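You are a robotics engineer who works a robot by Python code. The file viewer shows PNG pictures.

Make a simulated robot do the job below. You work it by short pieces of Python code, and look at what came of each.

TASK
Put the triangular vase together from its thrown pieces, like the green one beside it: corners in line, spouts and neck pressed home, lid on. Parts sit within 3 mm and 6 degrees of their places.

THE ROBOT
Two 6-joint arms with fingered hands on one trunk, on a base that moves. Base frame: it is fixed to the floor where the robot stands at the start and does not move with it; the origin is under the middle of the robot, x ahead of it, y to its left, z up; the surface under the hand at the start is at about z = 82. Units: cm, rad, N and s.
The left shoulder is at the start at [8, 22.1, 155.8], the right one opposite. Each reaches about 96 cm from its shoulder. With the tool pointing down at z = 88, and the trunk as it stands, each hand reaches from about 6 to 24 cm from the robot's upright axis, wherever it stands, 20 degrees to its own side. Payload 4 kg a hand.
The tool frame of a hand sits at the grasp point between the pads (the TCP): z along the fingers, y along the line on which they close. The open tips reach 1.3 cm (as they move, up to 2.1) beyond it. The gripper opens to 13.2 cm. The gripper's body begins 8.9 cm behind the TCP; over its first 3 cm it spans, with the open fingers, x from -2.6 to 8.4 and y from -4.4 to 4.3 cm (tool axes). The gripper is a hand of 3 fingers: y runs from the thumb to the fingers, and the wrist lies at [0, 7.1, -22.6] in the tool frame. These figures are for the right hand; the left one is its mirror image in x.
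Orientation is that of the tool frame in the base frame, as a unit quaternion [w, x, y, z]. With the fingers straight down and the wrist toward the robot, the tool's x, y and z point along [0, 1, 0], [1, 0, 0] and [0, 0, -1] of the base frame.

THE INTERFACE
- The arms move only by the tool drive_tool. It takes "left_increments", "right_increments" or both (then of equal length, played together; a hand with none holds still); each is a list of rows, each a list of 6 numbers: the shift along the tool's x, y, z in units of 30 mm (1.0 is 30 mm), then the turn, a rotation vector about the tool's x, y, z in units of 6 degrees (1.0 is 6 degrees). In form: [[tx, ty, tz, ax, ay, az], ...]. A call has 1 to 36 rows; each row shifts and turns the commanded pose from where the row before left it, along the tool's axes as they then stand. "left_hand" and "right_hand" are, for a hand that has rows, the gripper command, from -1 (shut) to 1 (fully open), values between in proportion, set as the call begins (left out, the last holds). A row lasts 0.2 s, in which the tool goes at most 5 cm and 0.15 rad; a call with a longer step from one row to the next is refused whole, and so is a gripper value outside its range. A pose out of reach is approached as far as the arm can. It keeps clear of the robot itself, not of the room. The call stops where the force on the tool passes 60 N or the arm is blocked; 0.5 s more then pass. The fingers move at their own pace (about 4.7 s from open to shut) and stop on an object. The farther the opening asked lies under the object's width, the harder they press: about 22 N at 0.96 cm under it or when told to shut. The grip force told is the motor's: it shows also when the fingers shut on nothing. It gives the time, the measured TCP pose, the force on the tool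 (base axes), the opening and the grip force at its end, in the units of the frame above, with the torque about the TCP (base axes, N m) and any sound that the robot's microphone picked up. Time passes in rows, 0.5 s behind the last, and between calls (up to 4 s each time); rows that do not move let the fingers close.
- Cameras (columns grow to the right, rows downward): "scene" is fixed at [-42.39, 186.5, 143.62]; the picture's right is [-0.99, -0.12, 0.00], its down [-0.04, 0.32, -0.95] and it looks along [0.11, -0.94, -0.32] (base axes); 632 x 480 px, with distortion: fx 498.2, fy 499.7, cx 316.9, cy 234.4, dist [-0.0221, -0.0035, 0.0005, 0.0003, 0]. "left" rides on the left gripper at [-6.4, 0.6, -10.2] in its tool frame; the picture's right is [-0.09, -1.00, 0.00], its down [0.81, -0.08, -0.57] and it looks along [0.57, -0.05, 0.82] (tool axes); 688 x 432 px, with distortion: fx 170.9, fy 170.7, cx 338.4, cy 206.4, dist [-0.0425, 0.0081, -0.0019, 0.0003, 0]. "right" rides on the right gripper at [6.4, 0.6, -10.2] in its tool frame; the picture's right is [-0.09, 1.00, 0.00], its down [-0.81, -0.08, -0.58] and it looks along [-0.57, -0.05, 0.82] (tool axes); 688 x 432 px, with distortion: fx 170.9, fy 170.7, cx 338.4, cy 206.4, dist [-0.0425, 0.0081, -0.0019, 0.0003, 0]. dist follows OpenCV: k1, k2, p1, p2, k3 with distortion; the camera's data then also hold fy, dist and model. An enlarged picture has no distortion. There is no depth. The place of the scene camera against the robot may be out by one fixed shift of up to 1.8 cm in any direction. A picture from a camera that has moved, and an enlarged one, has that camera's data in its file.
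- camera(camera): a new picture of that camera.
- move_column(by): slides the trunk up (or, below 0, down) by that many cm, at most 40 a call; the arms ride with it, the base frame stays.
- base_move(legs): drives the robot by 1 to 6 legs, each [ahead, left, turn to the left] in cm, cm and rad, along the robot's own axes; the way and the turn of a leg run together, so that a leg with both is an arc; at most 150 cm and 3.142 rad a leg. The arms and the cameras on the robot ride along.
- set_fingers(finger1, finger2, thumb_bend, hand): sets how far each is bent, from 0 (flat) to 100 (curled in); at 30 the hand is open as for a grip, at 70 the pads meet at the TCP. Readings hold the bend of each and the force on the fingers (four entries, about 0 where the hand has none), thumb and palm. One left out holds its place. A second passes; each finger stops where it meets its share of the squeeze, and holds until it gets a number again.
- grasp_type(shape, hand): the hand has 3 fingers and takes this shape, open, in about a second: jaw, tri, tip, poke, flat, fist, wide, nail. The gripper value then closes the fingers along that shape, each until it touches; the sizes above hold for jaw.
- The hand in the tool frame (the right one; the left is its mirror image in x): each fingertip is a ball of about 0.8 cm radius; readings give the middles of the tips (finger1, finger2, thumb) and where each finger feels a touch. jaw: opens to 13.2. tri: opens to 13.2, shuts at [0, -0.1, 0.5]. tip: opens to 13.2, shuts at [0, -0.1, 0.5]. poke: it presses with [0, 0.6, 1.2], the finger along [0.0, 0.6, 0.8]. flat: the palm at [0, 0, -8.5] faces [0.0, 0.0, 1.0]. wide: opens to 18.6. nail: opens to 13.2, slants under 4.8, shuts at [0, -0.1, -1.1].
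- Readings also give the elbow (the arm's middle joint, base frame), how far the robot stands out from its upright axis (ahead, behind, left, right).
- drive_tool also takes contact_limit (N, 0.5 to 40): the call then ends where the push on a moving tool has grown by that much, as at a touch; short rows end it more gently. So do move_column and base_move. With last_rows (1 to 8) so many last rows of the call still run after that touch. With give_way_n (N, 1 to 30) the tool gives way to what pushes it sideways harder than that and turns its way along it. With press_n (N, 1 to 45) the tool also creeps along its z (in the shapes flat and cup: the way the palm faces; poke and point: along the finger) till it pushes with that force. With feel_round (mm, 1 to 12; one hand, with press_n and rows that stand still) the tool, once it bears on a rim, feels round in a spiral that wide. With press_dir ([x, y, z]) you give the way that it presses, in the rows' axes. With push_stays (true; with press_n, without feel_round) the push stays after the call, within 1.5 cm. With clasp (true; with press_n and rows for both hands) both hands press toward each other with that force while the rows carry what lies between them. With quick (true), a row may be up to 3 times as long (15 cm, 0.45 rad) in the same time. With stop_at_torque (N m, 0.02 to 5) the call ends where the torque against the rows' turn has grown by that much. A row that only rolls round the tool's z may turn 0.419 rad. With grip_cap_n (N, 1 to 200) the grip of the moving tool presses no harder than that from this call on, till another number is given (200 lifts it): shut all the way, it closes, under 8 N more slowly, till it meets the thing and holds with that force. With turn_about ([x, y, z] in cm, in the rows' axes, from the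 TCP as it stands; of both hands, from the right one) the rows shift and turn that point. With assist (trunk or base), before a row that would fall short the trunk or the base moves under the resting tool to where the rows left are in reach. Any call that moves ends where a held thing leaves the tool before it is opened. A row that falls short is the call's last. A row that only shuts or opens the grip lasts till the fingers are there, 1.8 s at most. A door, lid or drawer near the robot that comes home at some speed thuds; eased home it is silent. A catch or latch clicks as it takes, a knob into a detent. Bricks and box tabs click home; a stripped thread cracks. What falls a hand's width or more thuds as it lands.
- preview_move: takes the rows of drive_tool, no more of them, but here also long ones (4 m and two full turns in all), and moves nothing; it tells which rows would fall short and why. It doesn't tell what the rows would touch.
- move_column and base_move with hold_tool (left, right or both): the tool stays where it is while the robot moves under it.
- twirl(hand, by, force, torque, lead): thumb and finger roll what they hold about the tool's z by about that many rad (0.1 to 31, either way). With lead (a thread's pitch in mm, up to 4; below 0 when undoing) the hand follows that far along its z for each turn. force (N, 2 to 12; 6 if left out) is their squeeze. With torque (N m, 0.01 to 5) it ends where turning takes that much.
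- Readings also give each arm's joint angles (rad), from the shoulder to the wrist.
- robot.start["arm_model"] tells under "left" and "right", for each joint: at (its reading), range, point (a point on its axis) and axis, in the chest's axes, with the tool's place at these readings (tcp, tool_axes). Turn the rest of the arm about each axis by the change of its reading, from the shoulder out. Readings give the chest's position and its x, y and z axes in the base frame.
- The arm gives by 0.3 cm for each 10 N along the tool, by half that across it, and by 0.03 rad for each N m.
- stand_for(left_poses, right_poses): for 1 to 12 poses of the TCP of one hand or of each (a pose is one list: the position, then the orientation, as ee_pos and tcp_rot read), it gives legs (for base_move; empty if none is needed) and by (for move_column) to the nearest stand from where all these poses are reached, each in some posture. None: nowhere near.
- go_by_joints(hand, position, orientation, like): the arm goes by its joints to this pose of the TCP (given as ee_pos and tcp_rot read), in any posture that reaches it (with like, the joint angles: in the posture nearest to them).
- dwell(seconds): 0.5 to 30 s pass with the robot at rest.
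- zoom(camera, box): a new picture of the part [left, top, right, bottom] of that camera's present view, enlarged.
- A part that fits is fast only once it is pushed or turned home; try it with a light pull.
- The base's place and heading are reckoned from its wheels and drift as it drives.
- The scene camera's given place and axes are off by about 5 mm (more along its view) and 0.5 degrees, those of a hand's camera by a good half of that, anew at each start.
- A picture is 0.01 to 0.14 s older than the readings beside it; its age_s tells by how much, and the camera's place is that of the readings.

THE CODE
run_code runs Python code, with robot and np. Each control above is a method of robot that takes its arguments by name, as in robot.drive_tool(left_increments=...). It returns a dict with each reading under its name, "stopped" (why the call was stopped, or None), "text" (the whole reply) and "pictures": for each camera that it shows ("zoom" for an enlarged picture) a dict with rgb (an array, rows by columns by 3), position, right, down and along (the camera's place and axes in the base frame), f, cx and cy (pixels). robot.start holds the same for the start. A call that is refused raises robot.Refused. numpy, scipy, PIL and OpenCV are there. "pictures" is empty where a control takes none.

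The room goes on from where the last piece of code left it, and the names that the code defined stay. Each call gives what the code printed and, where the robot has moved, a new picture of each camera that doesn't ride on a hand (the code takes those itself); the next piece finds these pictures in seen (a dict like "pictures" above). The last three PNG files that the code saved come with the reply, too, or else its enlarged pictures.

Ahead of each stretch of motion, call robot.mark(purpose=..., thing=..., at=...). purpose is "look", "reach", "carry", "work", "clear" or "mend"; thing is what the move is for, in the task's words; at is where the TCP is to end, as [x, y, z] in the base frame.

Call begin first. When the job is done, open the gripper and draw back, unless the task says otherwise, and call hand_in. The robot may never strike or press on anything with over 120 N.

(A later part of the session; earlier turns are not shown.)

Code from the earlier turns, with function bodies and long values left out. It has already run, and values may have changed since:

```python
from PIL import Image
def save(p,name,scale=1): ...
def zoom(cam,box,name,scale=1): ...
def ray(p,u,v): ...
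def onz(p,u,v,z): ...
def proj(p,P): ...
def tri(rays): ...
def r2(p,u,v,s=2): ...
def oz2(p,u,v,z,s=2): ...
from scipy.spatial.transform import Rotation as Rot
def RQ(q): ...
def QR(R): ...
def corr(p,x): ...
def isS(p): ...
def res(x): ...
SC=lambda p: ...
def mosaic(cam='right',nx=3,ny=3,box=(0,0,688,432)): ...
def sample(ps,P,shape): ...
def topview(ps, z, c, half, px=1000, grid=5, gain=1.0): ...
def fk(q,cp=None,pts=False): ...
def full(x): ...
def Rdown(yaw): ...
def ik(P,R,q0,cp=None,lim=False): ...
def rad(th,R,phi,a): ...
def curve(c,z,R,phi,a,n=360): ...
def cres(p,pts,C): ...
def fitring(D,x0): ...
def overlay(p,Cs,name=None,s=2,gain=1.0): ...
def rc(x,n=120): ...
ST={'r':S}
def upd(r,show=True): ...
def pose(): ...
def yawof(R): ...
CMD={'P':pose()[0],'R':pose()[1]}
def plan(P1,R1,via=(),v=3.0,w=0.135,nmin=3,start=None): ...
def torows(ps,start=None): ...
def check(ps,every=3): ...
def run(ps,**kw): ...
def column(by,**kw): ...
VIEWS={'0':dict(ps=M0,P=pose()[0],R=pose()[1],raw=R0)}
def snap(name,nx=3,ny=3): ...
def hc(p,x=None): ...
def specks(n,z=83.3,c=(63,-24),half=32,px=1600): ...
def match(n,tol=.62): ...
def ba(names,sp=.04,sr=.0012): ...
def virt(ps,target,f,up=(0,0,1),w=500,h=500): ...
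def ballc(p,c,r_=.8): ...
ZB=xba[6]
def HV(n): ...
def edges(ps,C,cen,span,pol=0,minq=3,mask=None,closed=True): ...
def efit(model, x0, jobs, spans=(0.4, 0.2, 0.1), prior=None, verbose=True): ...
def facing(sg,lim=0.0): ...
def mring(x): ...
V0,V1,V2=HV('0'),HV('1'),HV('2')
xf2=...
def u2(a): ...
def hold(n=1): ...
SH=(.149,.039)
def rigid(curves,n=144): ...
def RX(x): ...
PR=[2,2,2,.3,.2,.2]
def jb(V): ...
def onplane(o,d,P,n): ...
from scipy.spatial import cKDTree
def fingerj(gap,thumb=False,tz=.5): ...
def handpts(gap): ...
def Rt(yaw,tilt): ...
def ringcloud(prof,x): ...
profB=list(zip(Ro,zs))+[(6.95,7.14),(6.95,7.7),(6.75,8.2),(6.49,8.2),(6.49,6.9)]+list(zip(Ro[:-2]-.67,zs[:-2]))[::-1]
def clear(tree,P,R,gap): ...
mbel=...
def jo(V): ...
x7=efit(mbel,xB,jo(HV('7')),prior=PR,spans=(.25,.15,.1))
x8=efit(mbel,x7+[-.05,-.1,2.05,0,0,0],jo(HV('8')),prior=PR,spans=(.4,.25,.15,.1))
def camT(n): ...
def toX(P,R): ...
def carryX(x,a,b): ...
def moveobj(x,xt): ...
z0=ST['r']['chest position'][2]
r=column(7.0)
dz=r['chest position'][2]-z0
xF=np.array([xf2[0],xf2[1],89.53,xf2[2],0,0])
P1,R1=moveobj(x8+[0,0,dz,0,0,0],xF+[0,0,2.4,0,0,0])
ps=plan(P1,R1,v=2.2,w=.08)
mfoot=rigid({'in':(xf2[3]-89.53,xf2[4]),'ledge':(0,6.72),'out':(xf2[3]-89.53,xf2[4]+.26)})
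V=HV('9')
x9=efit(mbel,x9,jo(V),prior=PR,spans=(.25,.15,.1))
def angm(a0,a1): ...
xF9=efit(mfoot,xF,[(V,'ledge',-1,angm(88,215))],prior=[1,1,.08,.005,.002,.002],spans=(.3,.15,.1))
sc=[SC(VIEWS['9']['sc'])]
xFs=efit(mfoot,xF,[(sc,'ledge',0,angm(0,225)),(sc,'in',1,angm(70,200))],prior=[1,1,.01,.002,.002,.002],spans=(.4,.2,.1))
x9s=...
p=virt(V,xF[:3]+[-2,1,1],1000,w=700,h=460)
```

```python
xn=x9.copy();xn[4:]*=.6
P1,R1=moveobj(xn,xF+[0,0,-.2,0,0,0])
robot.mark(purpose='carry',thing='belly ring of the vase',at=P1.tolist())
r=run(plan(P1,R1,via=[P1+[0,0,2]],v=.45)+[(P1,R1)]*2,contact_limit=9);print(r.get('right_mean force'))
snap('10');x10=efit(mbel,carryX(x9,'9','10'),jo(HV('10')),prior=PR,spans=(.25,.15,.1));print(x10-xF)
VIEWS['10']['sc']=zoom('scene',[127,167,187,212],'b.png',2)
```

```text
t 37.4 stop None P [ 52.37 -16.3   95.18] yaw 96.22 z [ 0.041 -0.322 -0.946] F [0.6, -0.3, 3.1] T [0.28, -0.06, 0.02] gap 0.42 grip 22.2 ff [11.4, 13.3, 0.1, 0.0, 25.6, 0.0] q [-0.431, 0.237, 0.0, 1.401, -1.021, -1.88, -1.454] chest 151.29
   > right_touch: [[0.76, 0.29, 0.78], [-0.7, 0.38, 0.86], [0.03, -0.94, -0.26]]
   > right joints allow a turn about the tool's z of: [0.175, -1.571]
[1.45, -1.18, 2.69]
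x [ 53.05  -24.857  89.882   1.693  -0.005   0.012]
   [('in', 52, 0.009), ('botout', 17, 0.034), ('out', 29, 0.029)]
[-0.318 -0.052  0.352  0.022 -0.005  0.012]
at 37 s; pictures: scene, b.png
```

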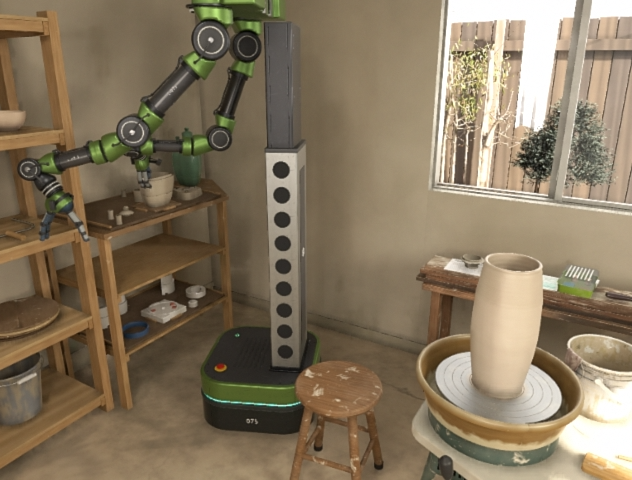

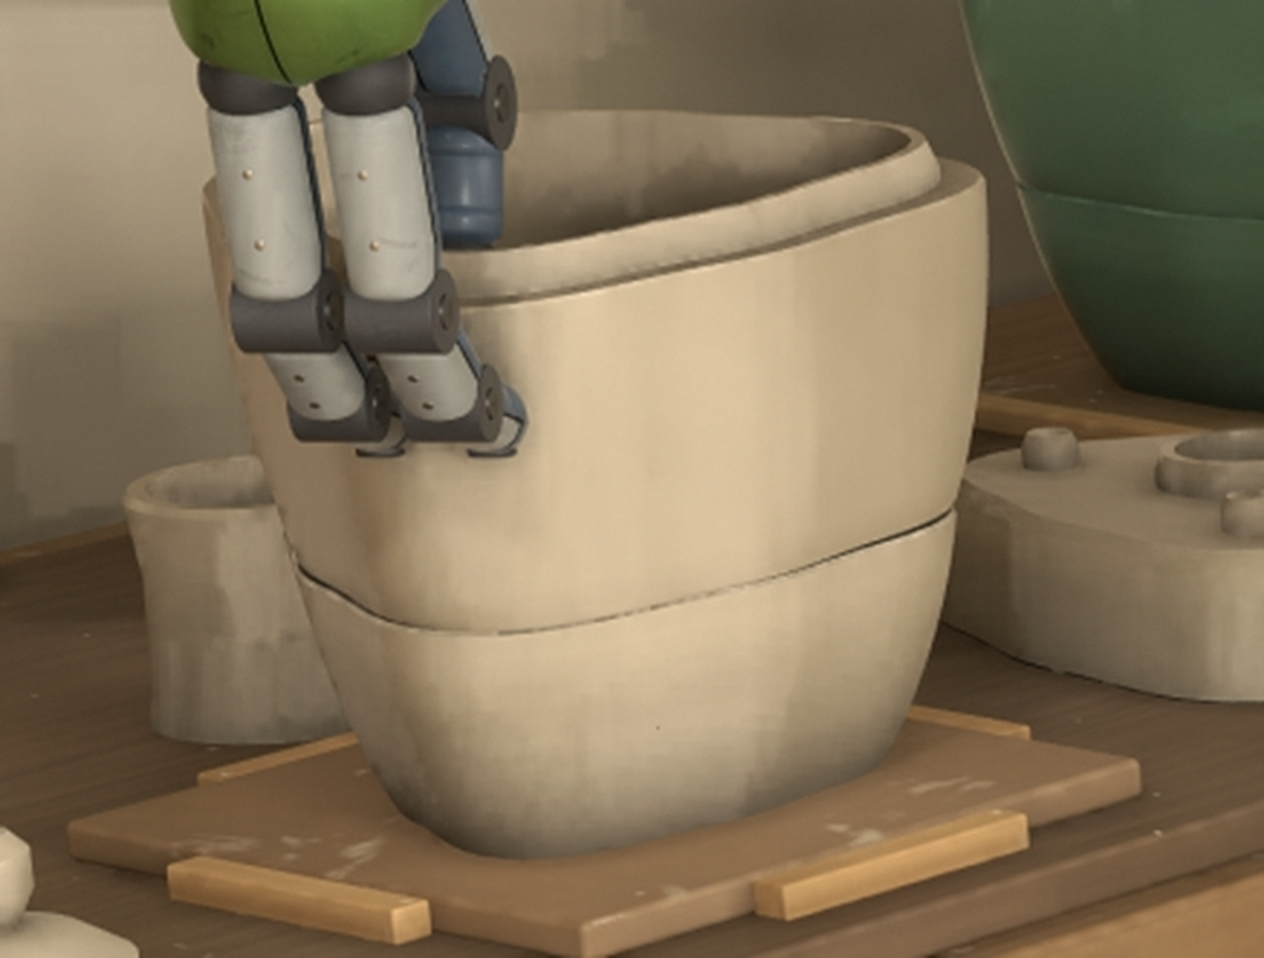

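```python
def tcpcam(n):
    p=VIEWS[n]['raw'];R=VIEWS[n]['R'];return p['position']-R@np.array([6.4,.6,-10.2]),R
for n,x,tc in (('7',x7,[[0.93, 0.33, 0.52], [-0.93, 0.16, 0.64], [-0.08, -0.58, 0.33]]),('8',x8,[[0.8, 0.38, 0.9], [-0.8, 0.38, 0.91], [-0.0, -1, -0.49]])):
    P,R=tcpcam(n);f=lambda A:(np.array(A)@R.T+P-x[:3])@RX(x)
    J=fingerj(.5,1,.4)
    print(n,'tips',f(VIEWS[n]['tips']),'touch',f(tc),'thumb PIP',f([[0,-J[1,0],J[1,1]]]))
xu2=efit(mring,[65.2,-50,1.22,91.2,5.45,90.2,6.75,.149,.039,.149,.039,7.1,7.8],[(V0,'in',1,facing(1,0)),(V0,'botout',-1,facing(1,.3))],prior=[2,2,.1,.2,.2,.1,.1,.002,.002,.002,.002,1,.05],spans=(.5,.3,.2,.1));print(np.degrees(xu2[2]))
ims=[overlay(virt(v,[65,-50,87],1000,w=480,h=420),list(mring(xu2).values()),gain=1.2) for v in (V0,V1)]
Image.fromarray(np.hstack(ims)).save('a.png')
p=virt(HV('3'),[80,-19.5,89],900,w=640,h=480);_=overlay(p,[],'b.png',gain=1.4)
```

```text
7 tips [[ 8.976  1.12   4.054]
 [ 9.068 -1.271  4.065]
 [ 7.361 -0.159  4.798]] touch [[ 8.671  0.852  4.188]
 [ 8.457 -1.006  4.126]
 [ 7.863 -0.153  4.659]] thumb PIP [[ 5.798 -0.067 10.227]]
8 tips [[ 9.003  1.182  4.78 ]
 [ 9.131 -1.207  4.801]
 [ 7.405 -0.118  5.524]] touch [[ 8.629  0.779  4.538]
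 [ 8.637 -0.821  4.533]
 [ 7.77  -0.023  6.298]] thumb PIP [[ 5.825 -0.026 10.949]]
x [ 65.228 -50.198   1.243  91.164   5.729  90.2     6.75    0.149   0.039   0.149   0.04    7.1     7.739]
   [('in', 61, 0.01), ('botout', 13, 0.056)]
71.24212265341734
at 37 s; pictures: a.png, b.png
```

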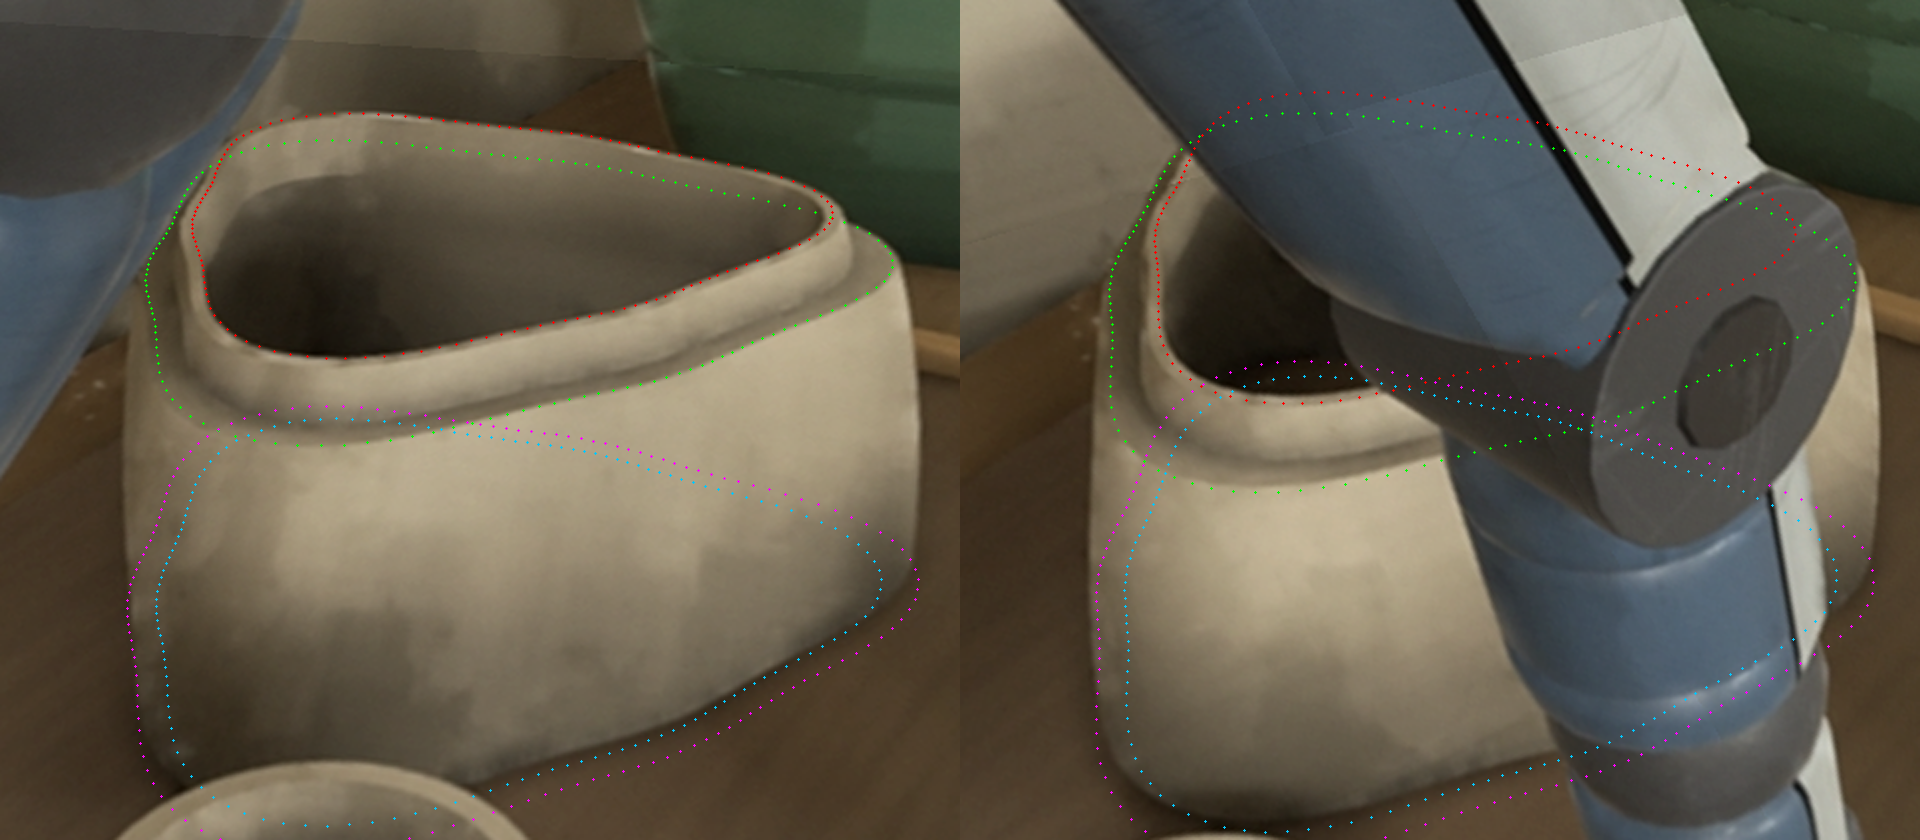

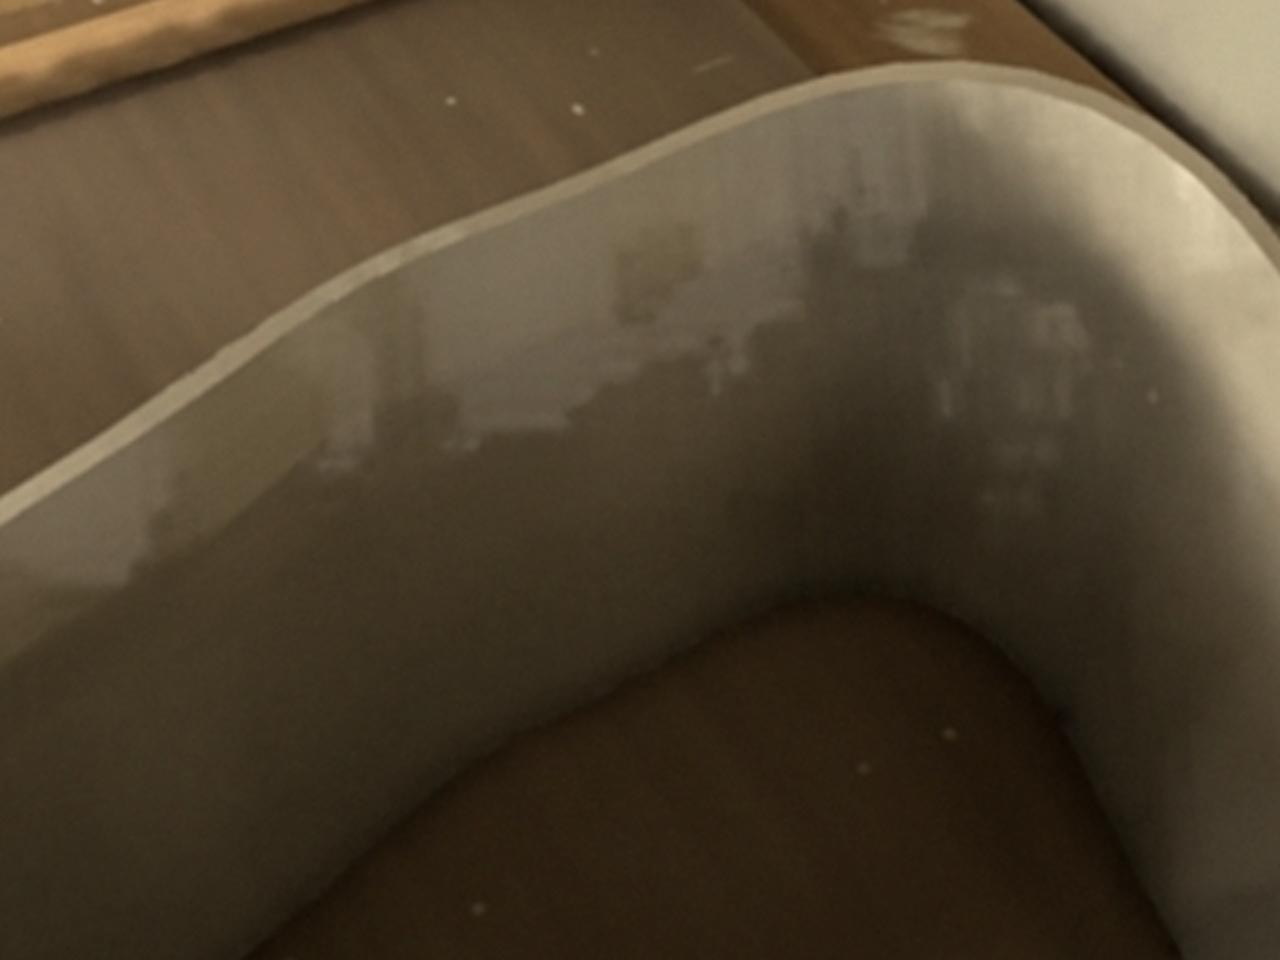

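```python
xU=np.array([65.4,-50.7,ZB,np.radians(71),0,0]);xBp=xF.copy()
tV=cKDTree(ringcloud(profB,xBp))
G=np.r_[xU[:2],88.4]+6.35*u2(131);A=G+[0,0,6]
P0=CMD['P'];ps=plan(A,Rt(131,9),via=[P0+[0,0,10],P0+[0,0,11],np.r_[A[:2],107]],v=3.5)
check(ps,4);print([round(clear(tV,P,R,4.6).min(),1) for P,R in ps])
Tt=np.r_[xF[:2],104.5]+6.35*u2(155.75);check(ps+plan(G,Rt(131,9),start=ps[-1])+plan(Tt,Rt(155.75,9),via=[G+[0,0,20]],start=(G,Rt(131,9))),4)
robot.mark(purpose='clear',thing='belly ring of the vase',at=(P0+[0,0,6]).tolist())
r=run(hold(1),right_hand=-0.5)
VIEWS['11']={'sc':zoom('scene',[127,167,187,212],'b.png',2)}
```

```text
0 [ 52.5 -16.3  95.5] 97 [-0.43  0.24  1.4  -1.02 -1.87 -1.47] 0.0 OK
4 [ 54.1 -21.9 104.1] 107 [-0.29  0.2   1.73 -1.01 -1.77 -1.88] 0.0 OK
8 [ 58.  -35.1 103.6] 118 [ 0.05  0.21  1.72 -0.77 -1.41 -2.2 ] 0.0 OK
12 [ 61.1 -45.5  96.7] 129 [ 0.31  0.3   1.42 -0.51 -1.   -2.45] 0.0 OK
14 [ 61.2 -45.9  94.4] 131 [ 0.33  0.3   1.35 -0.49 -0.93 -2.47] 0.0 OK
[np.float64(1.5), np.float64(1.4), np.float64(1.9), np.float64(3.0), np.float64(4.3), np.float64(5.2), np.float64(5.8), np.float64(4.5), np.float64(4.3), np.float64(5.4), np.float64(6.8), np.float64(8.3), np.float64(8.9), np.float64(8.9), np.float64(8.8)]
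0 [ 52.5 -16.3  95.5] 97 [-0.43  0.24  1.4  -1.02 -1.87 -1.47] 0.0 OK
4 [ 54.1 -21.9 104.1] 107 [-0.29  0.2   1.73 -1.01 -1.77 -1.88] 0.0 OK
8 [ 58.  -35.1 103.6] 118 [ 0.05  0.21  1.72 -0.77 -1.41 -2.2 ] 0.0 OK
12 [ 61.1 -45.5  96.7] 129 [ 0.31  0.3   1.42 -0.51 -1.   -2.45] 0.0 OK
16 [ 61.2 -45.9  91.4] 131 [ 0.33  0.31  1.25 -0.53 -0.85 -2.41] 0.0 OK
20 [ 61.2 -45.8  90.3] 132 [ 0.33  0.31  1.22 -0.52 -0.81 -2.42] 0.0 OK
24 [ 59.2 -42.3 100.3] 140 [ 0.3   0.21  1.65 -0.35 -1.07 -2.7 ] 0.0 OK
28 [ 54.  -33.4 104.8] 147 [ 0.15  0.05  1.99 -0.33 -1.25 -2.74] 0.0 OK
32 [ 48.5 -23.8 104.7] 154 [-0.09 -0.12  2.17 -0.41 -1.29 -2.65] 0.0 OK
34 [ 47.6 -22.2 104.5] 156 [-0.14 -0.15  2.19 -0.43 -1.29 -2.62] 0.0 OK
t 40.1 stop None P [ 52.37 -16.28  95.22] yaw 96.30 z [ 0.033 -0.322 -0.946] F [0.4, 0.6, -0.2] T [0.0, 0.0, -0.04] gap 4.7 grip 0.0 ff [0.0, 0.0, 0.0, 0.0, 0.0, 0.0] q [-0.431, 0.239, 0.0, 1.401, -1.021, -1.881, -1.459] chest 151.28
   > right joints allow a turn about the tool's z of: [0.175, -1.571]
at 40 s; pictures: scene, b.png
```

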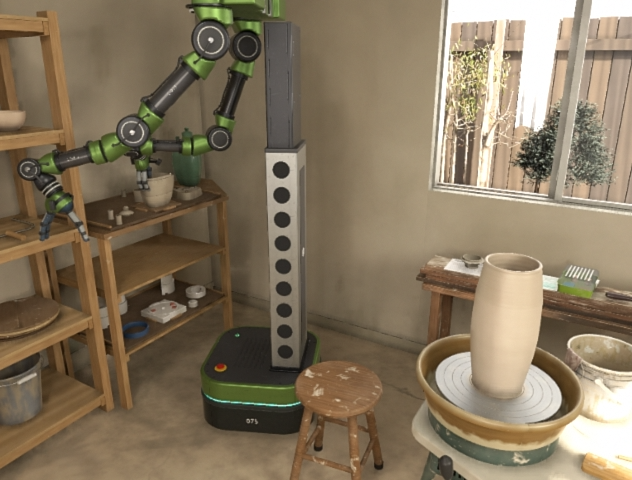

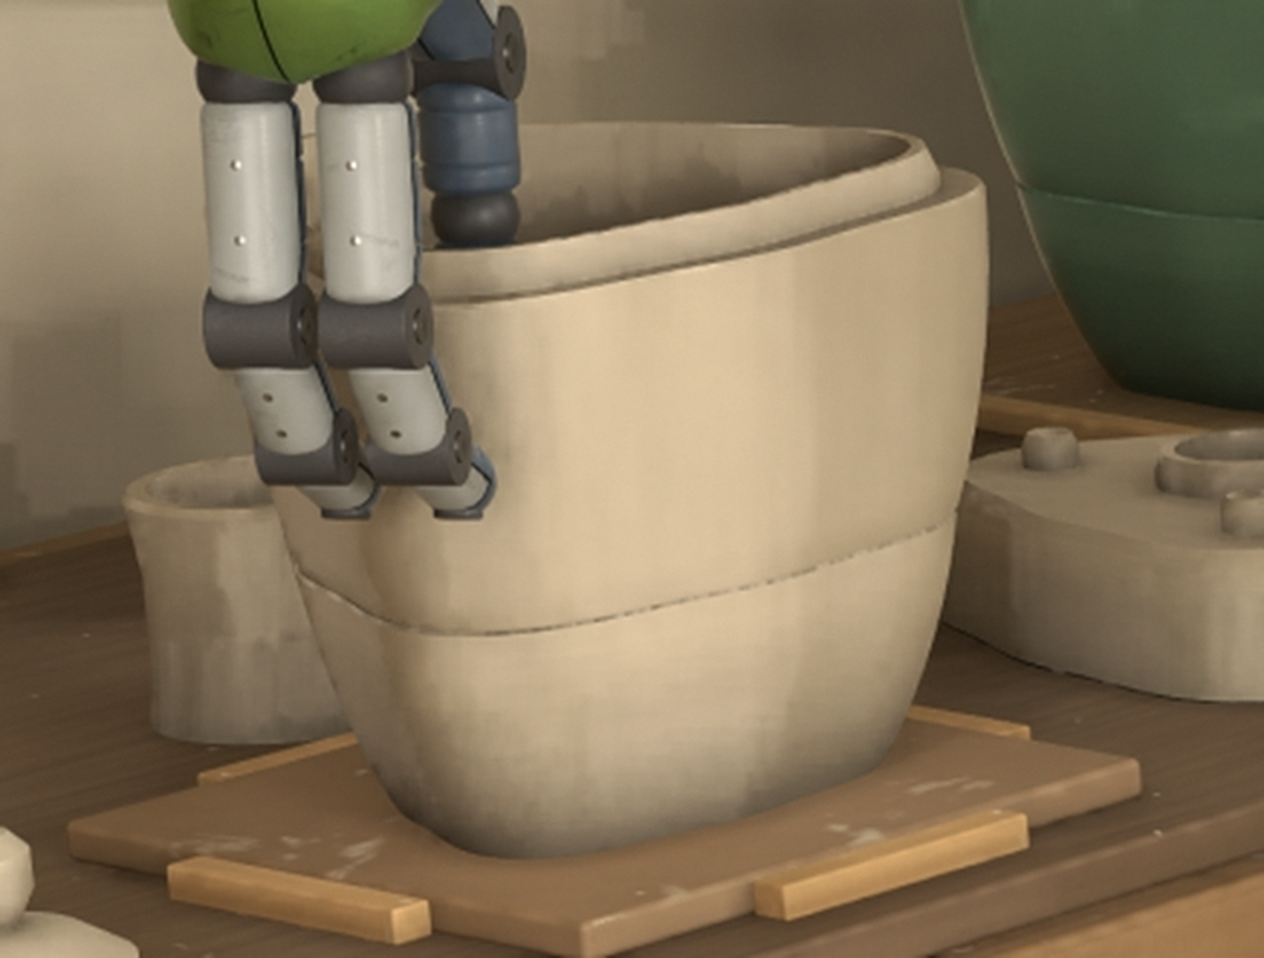

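```python
sc11=VIEWS['11']['sc'];snap('11');VIEWS['11']['sc']=sc11
ps=plan(A,Rt(131,9),via=[P0+[0,0,9],P0+[0,0,9],np.r_[A[:2],104.5]],v=3.5);print(min(clear(tV,P,R,4.6).min() for P,R in ps[2:]))
robot.mark(purpose='reach',thing='upper ring of the vase',at=G.tolist())
run(ps);snap('12');V=HV('12')
_=overlay(V[-1],list(mring([65.4,-50.7,1.24,91.25,5.7,90.25,7.0,.149,.039,.149,.039,7.13,7.8]).values()),'a.png',gain=1.2)
Image.fromarray(topview(V,91.25,(65.4,-50.7),10.5,1000,grid=2,gain=1.3)[0]).save('b.png')
```

```text
1.5284846114853499
t 43.7 stop None P [ 61.08 -46.09  94.51] yaw 130.84 z [ 0.109 -0.117 -0.987] F [0.3, 0.3, 0.8] T [0.0, 0.01, 0.01] gap 4.58 grip 0.1 ff [0.1, 0.1, 0.1, 0.0, 0.0, 0.0] q [0.339, 0.281, 0.0, 1.382, -0.483, -0.93, -2.475] chest 151.33
   > right joints allow a turn about the tool's z of: [5.585, -0.349]
at 44 s; pictures: scene, a.png, b.png
```

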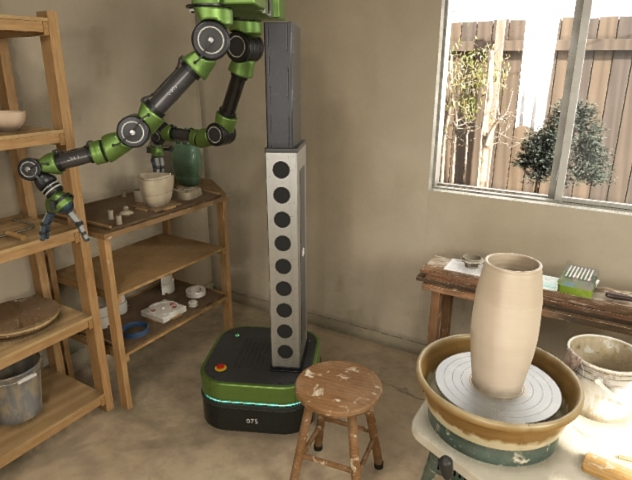

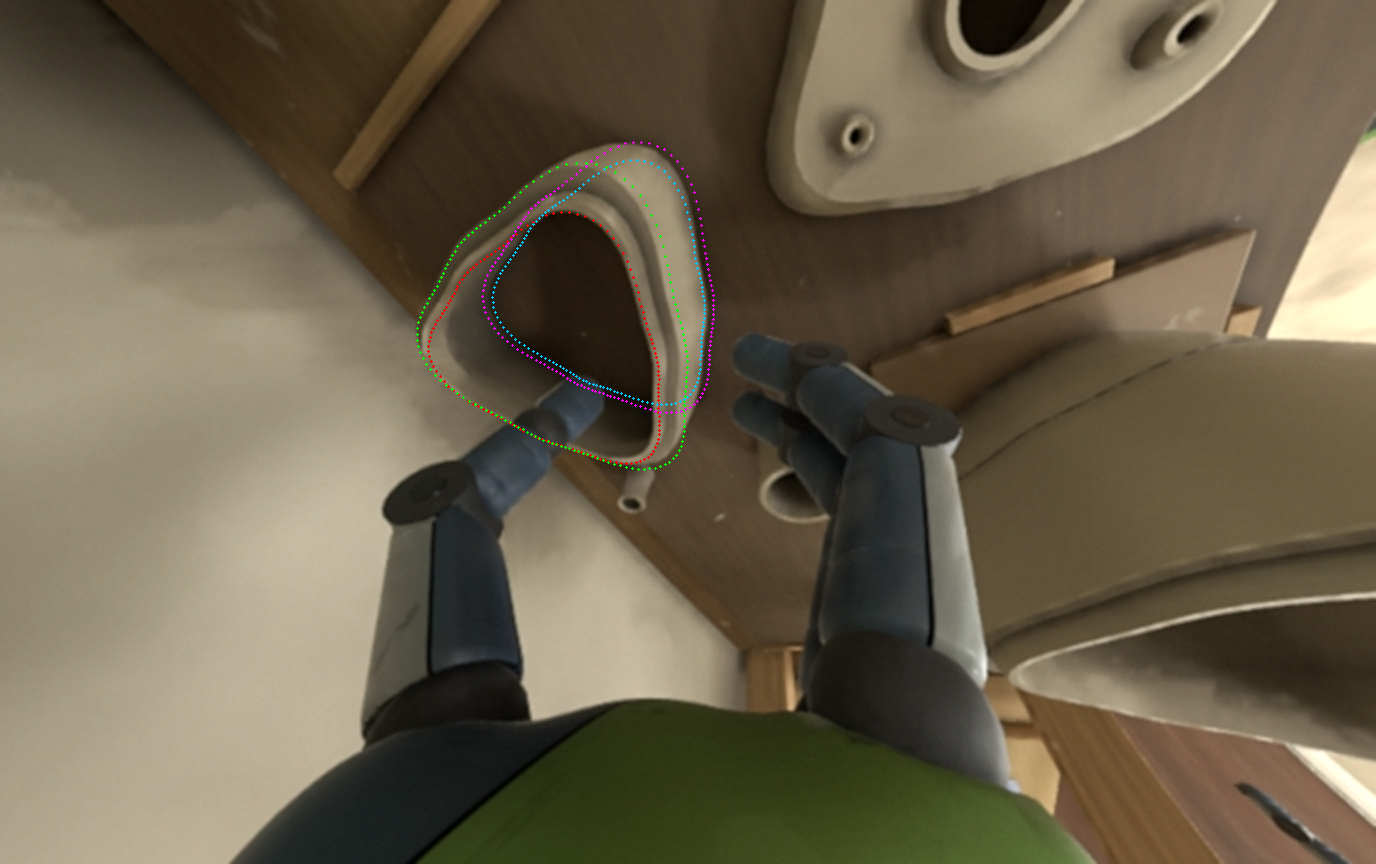

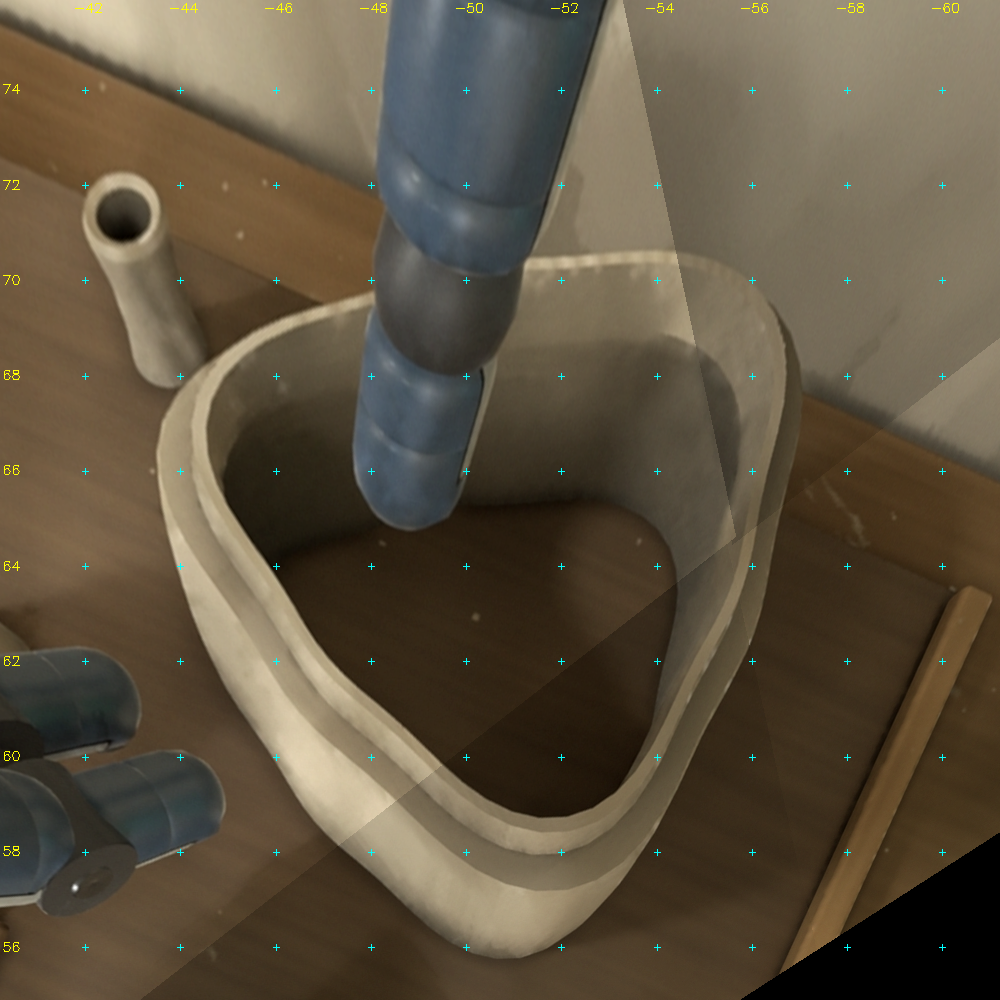

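```python
def mring2(x):
    return {'in':curve(x[:2],x[3],x[4],x[2],SH,144),'out':curve(x[:2],x[3],x[4]+.26,x[2],SH,144),'ledge':curve(x[:2],x[5],x[6],x[2],SH,144),'bot':curve(x[:2],x[9],x[7],x[2],SH,144),'botout':curve(x[:2],x[9],x[8],x[2],SH,144)}
xu3=efit(mring2,[65.4,-50.7,1.24,91.25,5.7,90.25,6.9,7.13,7.8,ZB],[(V,'in',1,facing(1,0)),(V,'out',-1,facing(-1,.4)),(V,'ledge',1,angm(110,195)),(V,'ledge',-1,angm(215,270)),(V,'bot',1,facing(-1,.1)),(V,'botout',-1,angm(110,195)),(V0,'in',1,facing(1,0)),(V0,'botout',-1,angm(80,170)),(V0,'ledge',1,angm(60,170))],prior=[2,2,.1,.5,.5,.5,.5,.3,.3,.1],spans=(.4,.3,.2,.1));print(np.degrees(xu3[2]))
ims=[overlay(virt(v,[65,-50,87],f_,w=400,h=400),list(mring2(xu3).values()),gain=1.2) for v,f_ in ((V0,850),(V,420))]
Image.fromarray(np.hstack(ims)).save('a.png')
x11=efit(mbel,xF+[-.05,0,.1,0,0,0],[(HV('11'),'in',1,facing(1,.0)),(HV('11'),'out',0,facing(-1,.6)),(HV('11'),'ledge',-1,angm(215,240))],prior=[1,1,1,.1,.004,.004],spans=(.3,.15,.1))
_=overlay(virt(HV('11'),x11[:3]+[0,0,5],480,w=640,h=520),list(mbel(x11).values()),'b.png',gain=1.1)
```

```text
x [ 65.758 -50.998   1.228  90.685   5.821  89.808   7.048   7.054   7.831  83.123]
   [('in', 50, 0.003), ('out', 54, 0.006), ('ledge', 34, 0.005), ('ledge', 23, 0.021), ('bot', 52, 0.011), ('botout', 35, 0.009), ('in', 38, 0.024), ('botout', 34, 0.036), ('ledge', 36, 0.031)]
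70.35843175970506
x [ 53.486 -24.916  89.731   1.673  -0.001   0.002]
   [('in', 52, 0.004), ('out', 42, 0.008), ('ledge', 3, 0.02)]
at 44 s; pictures: a.png, b.png
```

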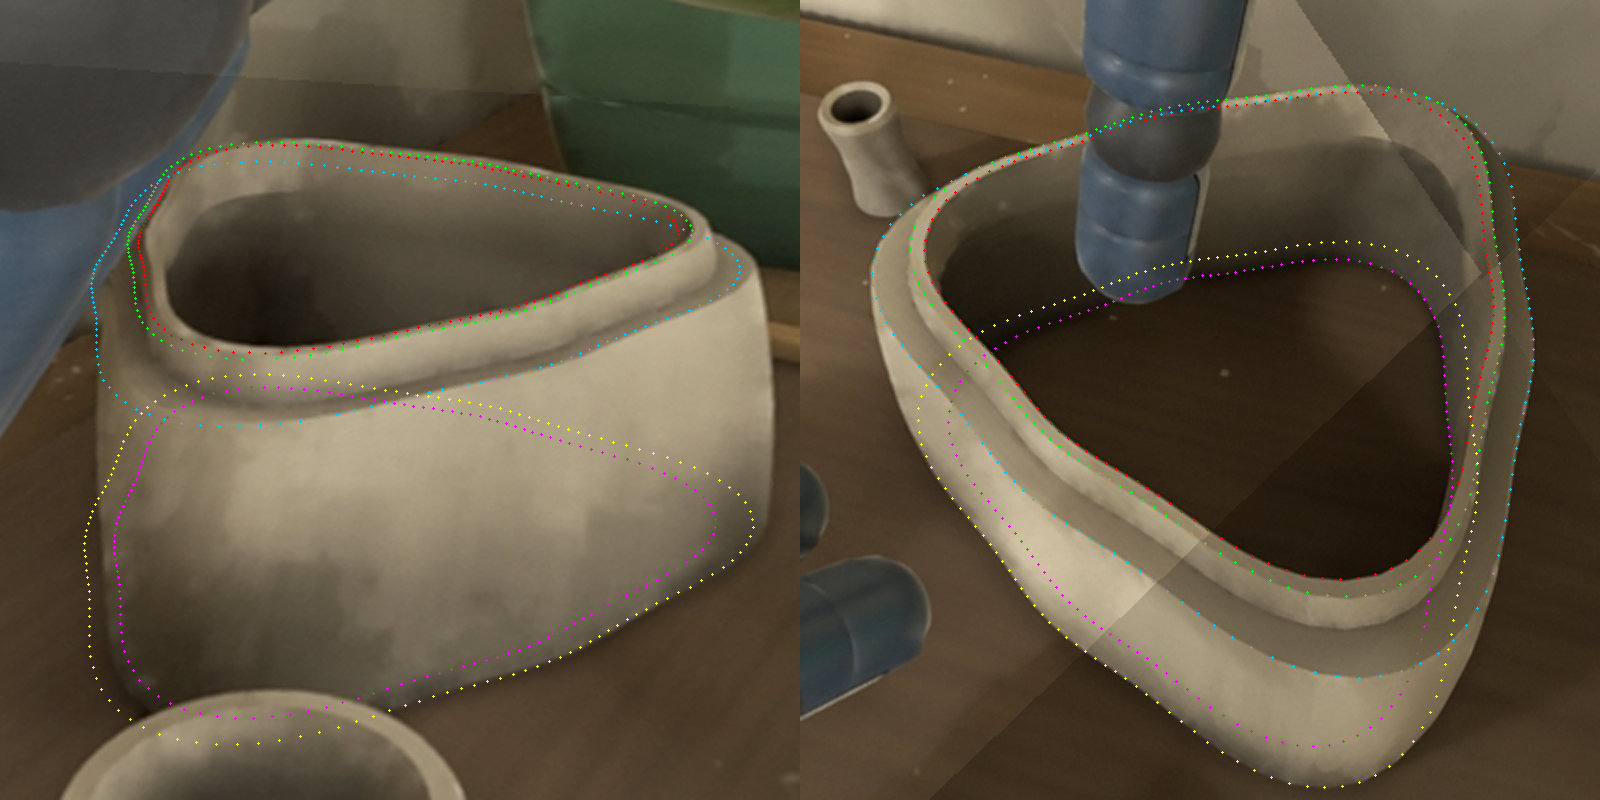

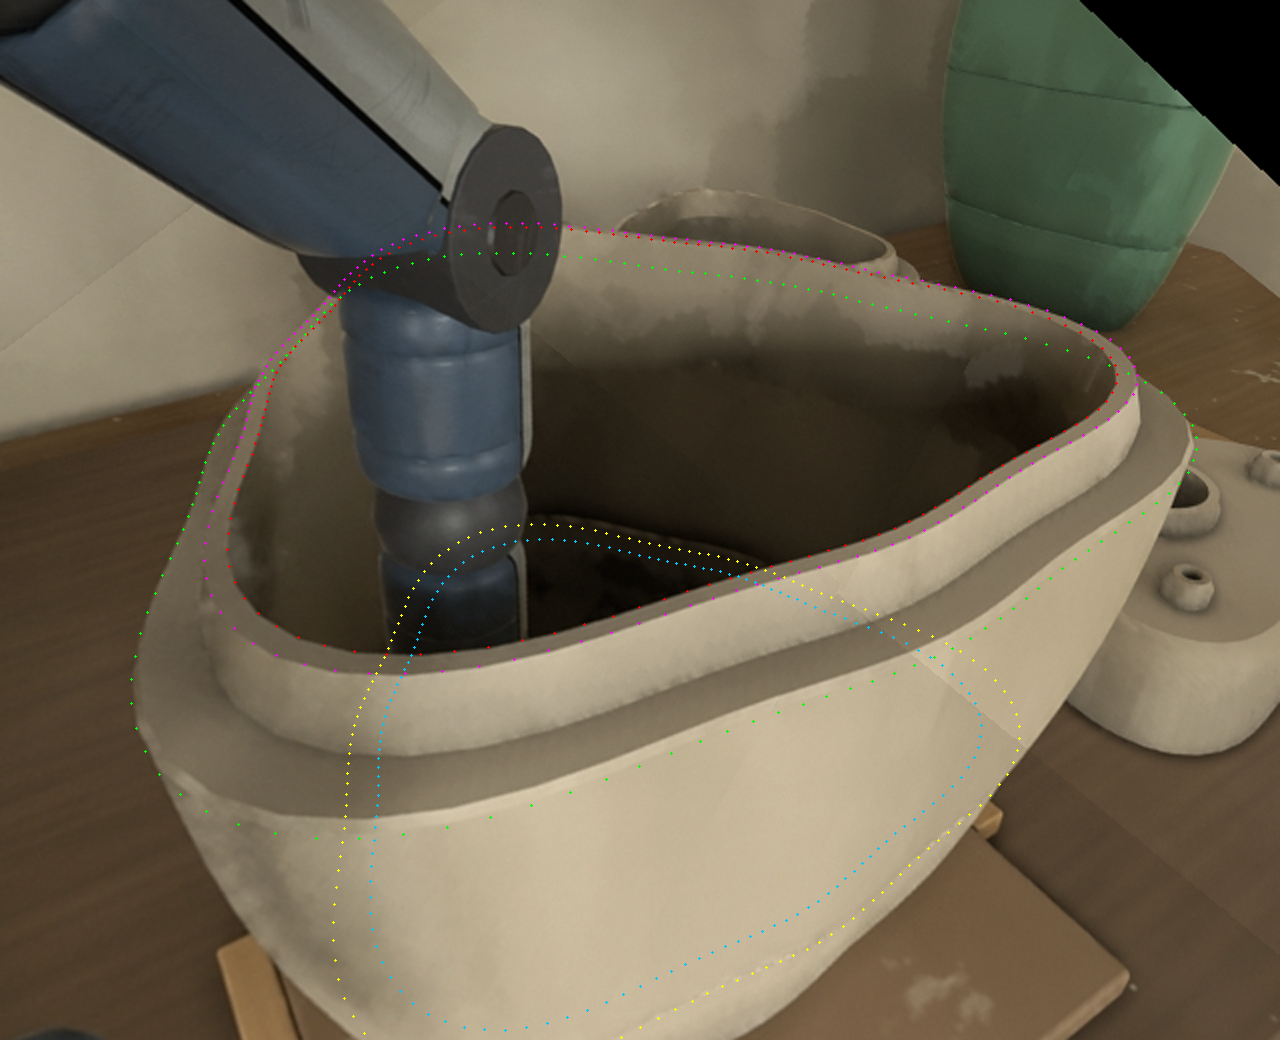

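```python
def onboard(P):
    a=P[0]*.914-P[1]*.407;b=P[0]*.407+P[1]*.914
    if not(48.8<a<88.5 and -33<b<32): return False
    return not (48<a<68 and -11<b<9)   # the bat
NAMES=[str(i) for i in range(13) if i not in (4,5,8,10)]
for n in NAMES:
    specks(n,z=ZB,c=(63,-28),half=36,px=1800);VIEWS[n]['sp']=[a for a in VIEWS[n]['sp'] if onboard(a[0])]
allp=np.array([np.r_[a[0][:2],k] for k,n in enumerate(NAMES) for a in VIEWS[n]['sp']])
from scipy.cluster.hierarchy import fclusterdata
cl=fclusterdata(allp[:,:2],.62,criterion='distance',method='complete')
L=[]
for c in np.unique(cl):
    m=allp[cl==c]
    if len(set(m[:,2]))>=2 and len(set(m[:,2]))==len(m): L.append(m[:,:2].mean(0))
LM=np.array(L);print(len(LM),[(n,match(n,.45)) for n in NAMES])
xba=ba(NAMES,.1,.0015)
for n in NAMES:
    V=VIEWS[n];print(n,V['P']-tcpcam(n)[0])
```

```text
code8:15: RuntimeWarning: overflow encountered in cast
  im=cv2.remap(np.asarray(p['rgb'],np.uint8),uv[:,0].reshape(shape).astype(np.float32),uv[:,1].reshape(shape).astype(np.float32),cv2.INTER_CUBIC).reshape(-1,3)
31 [('0', 13), ('1', 19), ('2', 15), ('3', 13), ('6', 10), ('7', 10), ('9', 15), ('11', 20), ('12', 7)]
xh [ 0.316 -0.098 -0.047] [-3.291  0.705  0.336] zb 83.32785918456673 sd [0.058 0.111 0.167] [0.782 1.428 1.794] 0.1837914436464276 rms 0.27230505573866026
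[[ 0.046  0.009  0.036  0.492 -0.431  0.177]
 [ 0.018 -0.01  -0.008  0.175 -0.749  0.245]
 [ 0.008  0.052 -0.022 -0.904 -0.053  0.155]
 [ 0.073 -0.02  -0.026  0.44  -0.596 -2.037]
 [ 0.015  0.015  0.085  0.511 -1.091  1.89 ]
 [-0.047 -0.012 -0.003 -0.875 -0.448  1.128]
 [-0.04  -0.041  0.017 -0.113 -0.115  0.25 ]
 [-0.038 -0.037 -0.055  0.427  0.878 -1.907]
 [-0.033  0.045 -0.018  0.667  0.288 -0.491]]
0 [0.144 0.074 0.06 ]
1 [-0.044 -0.035 -0.106]
2 [ 0.088  0.13  -0.13 ]
3 [ 0.048 -0.1   -0.06 ]
6 [-0.042  0.055  0.006]
7 [-0.078  0.104 -0.061]
9 [-0.068  0.049  0.055]
11 [-0.115 -0.007  0.018]
12 [-0.021  0.118  0.092]
at 44 s; pictures: none, as the robot has not moved
```

```python
import warnings;warnings.filterwarnings('ignore')
XH=xba[:6].copy();ZB=xba[6];LM=xba[7:7+2*len(LM)].reshape(-1,2);DV={n:d for n,d in zip(NAMES,xba[7+2*len(LM):].reshape(-1,6))}
V0,V1,V2,V3,V=HV('0'),HV('1'),HV('2'),HV('3'),HV('12')
pr=[2,2,.1,1,1,1,1,.5,.5,.01]
xb3=efit(mring2,[77.45,-22.94,2.362,91.45,6.49,90.4,7.8,6.05,6.72,ZB],[(V2,'in',1,facing(1,-.15)),(V2,'ledge',0),(V2,'bot',1),(V3,'in',1,facing(1,-.15)),(V3,'ledge',-1,facing(1,-.3)),(V3,'bot',1,facing(-1,0)),(V1,'in',1,facing(1)),(V0,'in',1,facing(1)),(V1,'botout',-1,facing(1,.4)),(V0,'botout',-1,facing(1,.4))],prior=pr,spans=(.3,.2,.1))
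xf3=efit(mring2,[53.37,-24.8,1.671,90.6,5.4,89.6,6.7,5,5,ZB],[(V1,'in',1,facing(1,-.35)),(V1,'ledge',-1,angm(170,110)),(V0,'in',1,facing(1,-.2)),(V0,'ledge',-1,angm(-40,-5)),(V0,'ledge',-1,angm(85,160))],prior=pr,spans=(.3,.2,.1))
J12=[(V,'in',1,facing(1,0)),(V,'out',-1,facing(-1,.4)),(V,'ledge',1,angm(110,195)),(V,'ledge',-1,angm(215,270)),(V,'bot',1,facing(-1,.1)),(V,'botout',-1,angm(110,195))]
xu3=efit(mring2,[65.5,-50.9,1.228,91.1,5.7,90.2,6.9,7.0,7.75,ZB],J12,prior=pr,spans=(.4,.3,.2,.1));print(np.degrees(xu3[2]))
ims=[overlay(virt(v,[65,-50,87],f_,w=400,h=400),list(mring2(xu3).values()),gain=1.2) for v,f_ in ((V0,850),(V,420))]
Image.fromarray(np.hstack(ims)).save('a.png')
```

```text
x [ 77.447 -22.869   2.366  91.663   6.472  90.374   7.759   6.006   6.73   83.342]
   [('in', 45, 0.01), ('ledge', 144, 0.011), ('bot', 125, 0.019), ('in', 37, 0.002), ('ledge', 42, 0.02), ('bot', 100, 0.009), ('in', 47, 0.008), ('in', 28, 0.045), ('botout', 15, 0.126), ('botout', 17, 0.006)]
x [ 53.66  -24.649   1.675  90.908   5.272  89.994   6.556   5.      5.     83.328]
   [('in', 72, 0.014), ('ledge', 103, 0.012), ('in', 63, 0.008), ('ledge', 14, 0.009), ('ledge', 28, 0.013)]
x [ 65.608 -50.836   1.233  90.812   5.746  89.978   6.961   6.976   7.73   83.328]
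   [('in', 49, 0.002), ('out', 55, 0.004), ('ledge', 34, 0.004), ('ledge', 21, 0.019), ('bot', 49, 0.008), ('botout', 34, 0.007)]
70.62369488295113
at 44 s; pictures: a.png
```

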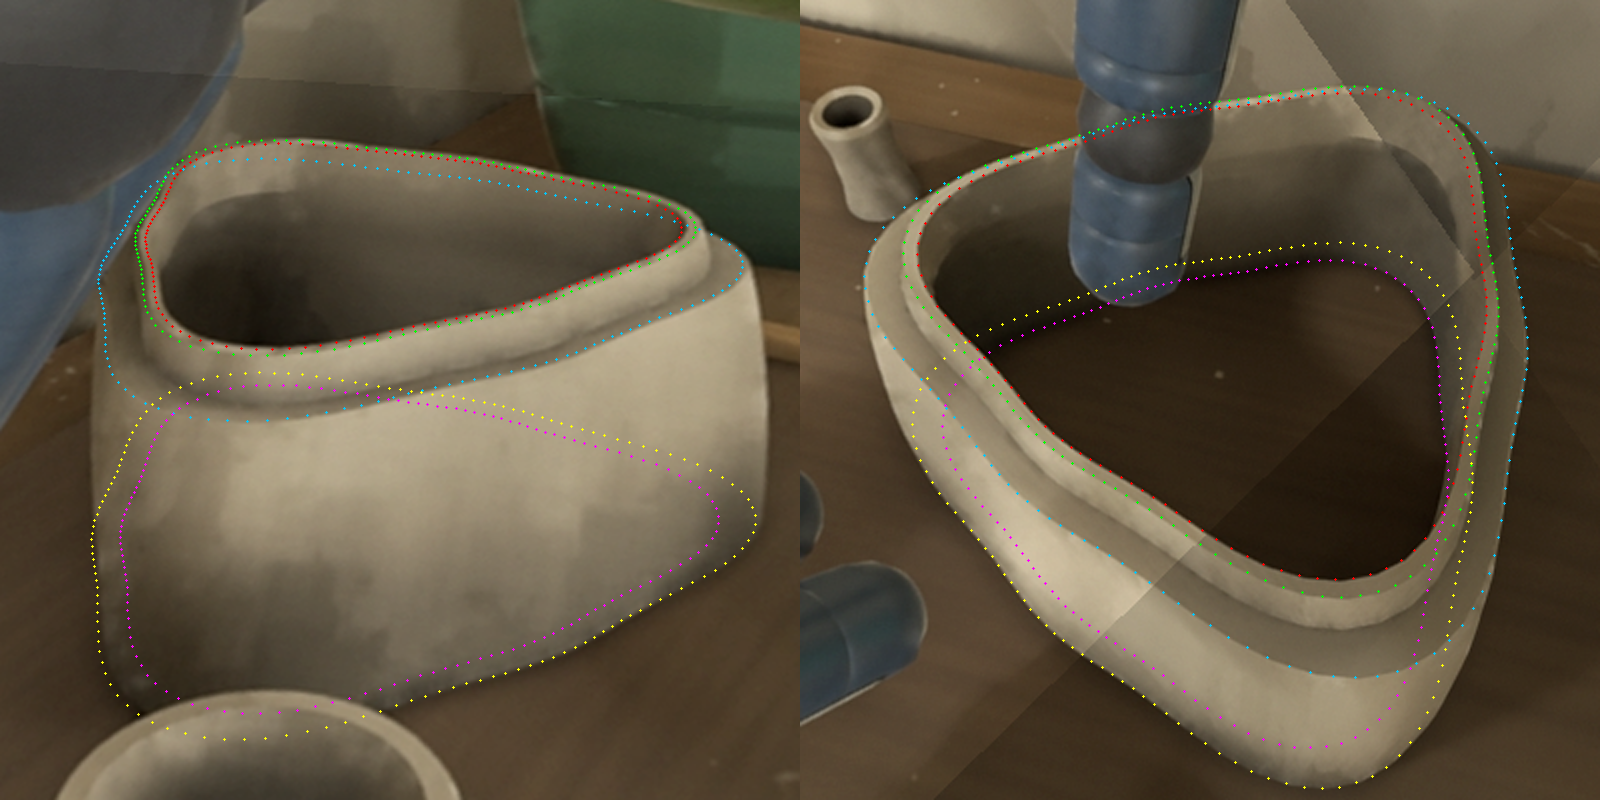

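```python
xU=np.array([xu3[0],xu3[1],ZB,xu3[2],0,0]);aU=np.degrees(xu3[2])+60
mupp=rigid({'in':(xu3[3]-ZB,xu3[4]),'out':(xu3[3]-ZB,xu3[4]+.26),'ledge':(xu3[5]-ZB,xu3[6]),'bot':(0,xu3[7]),'botout':(0,xu3[8])})
def sync(n):
    Pm=tcpcam(n)[0]+DV.get(n,np.zeros(6))[:3];Pm=.8*Pm+.2*VIEWS[n]['P'];print('sync',Pm-CMD['P']);CMD['P']=Pm
sync('12')
G=np.r_[xU[:2],87.95]+6.35*u2(aU)
robot.mark(purpose='reach',thing='upper ring of the vase',at=G.tolist())
run(plan(G,Rt(aU,9),via=[G+[0,0,5]],v=2.2))
r=run(hold(1),right_hand=-1);print(r['right_fingertips'])
snap('13')
Tt=np.r_[xF[:2],101.5]+6.35*u2(155.75)
robot.mark(purpose='carry',thing='upper ring of the vase',at=Tt.tolist())
r=run(hold(2)+plan(CMD['P']+[0,0,3],CMD['R'],v=.9));snap('14')
def ju(V,a): return [(V,'in',1,facing(1,.0)),(V,'botout',-1,facing(1,.15)),(V,'out',0,facing(-1,.6)),(V,'ledge',1,angm(a+15,a+65))]
x13=efit(mupp,xU,ju(HV('13'),aU),prior=PR,spans=(.4,.25,.15,.1))
x14=efit(mupp,carryX(x13,'13','14'),ju(HV('14'),aU),prior=PR,spans=(.4,.25,.15,.1));print(x14-carryX(x13,'13','14'))
_=overlay(HV('14')[-1],list(mupp(x14).values()),'a.png',gain=1.1)
```

```text
sync [-0.164 -0.24   0.022]
t 45.4 stop None P [ 61.55 -45.64  87.92] yaw 130.85 z [ 0.108 -0.117 -0.987] F [-0.3, 0.2, -0.1] T [0.0, -0.04, -0.01] gap 4.58 grip 0.1 ff [0.1, 0.0, 0.1, 0.0, 0.0, 0.1] q [0.326, 0.319, 0.0, 1.136, -0.586, -0.759, -2.321] chest 151.33
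   > right joints allow a turn about the tool's z of: [1.571, -0.349]
t 48.4 stop None P [ 61.51 -45.72  87.88] yaw 130.71 z [ 0.102 -0.113 -0.988] F [-0.9, 0.0, -0.1] T [0.14, 0.13, 0.0] gap 0.32 grip 21.8 ff [10.1, 10.9, 0.0, 0.1, 21.8, 0.0] q [0.328, 0.321, 0.0, 1.134, -0.579, -0.764, -2.327] chest 151.33
   > right_touch: [[1.12, 0.3, 0.71], [-1.09, 0.22, 0.69], [-0.15, -0.7, 0.02]]
   > right joints allow a turn about the tool's z of: [1.571, -0.349]
[[1.24, 0.77, 0.53], [-1.18, 0.76, 0.47], [-0.03, -1.16, 0.43]]
t 50.4 stop None P [ 61.69 -45.85  90.8 ] yaw 130.71 z [ 0.101 -0.111 -0.989] F [-0.2, -0.9, -4.3] T [0.23, 0.19, -0.04] gap 0.3 grip 22.2 ff [10.2, 11.7, 0.0, 0.0, 22.6, 0.1] q [0.328, 0.305, 0.0, 1.25, -0.525, -0.848, -2.403] chest 151.33
   > right_touch: [[1.09, 0.32, 0.68], [-1.04, 0.21, 0.7], [-0.12, -0.84, -0.18]]
   > right joints allow a turn about the tool's z of: [2.269, -0.349]
x [ 65.568 -50.776  83.213   1.226  -0.006   0.008]
   [('in', 48, 0.007), ('botout', 15, 0.005), ('out', 36, 0.009), ('ledge', 19, 0.01)]
x [ 65.503 -50.873  86.316   1.235   0.01    0.02 ]
   [('in', 49, 0.01), ('botout', 18, 0.007), ('out', 42, 0.028), ('ledge', 20, 0.008)]
[-0.027  0.103 -0.102  0.007  0.016  0.011]
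at 50 s; pictures: scene, a.png
```

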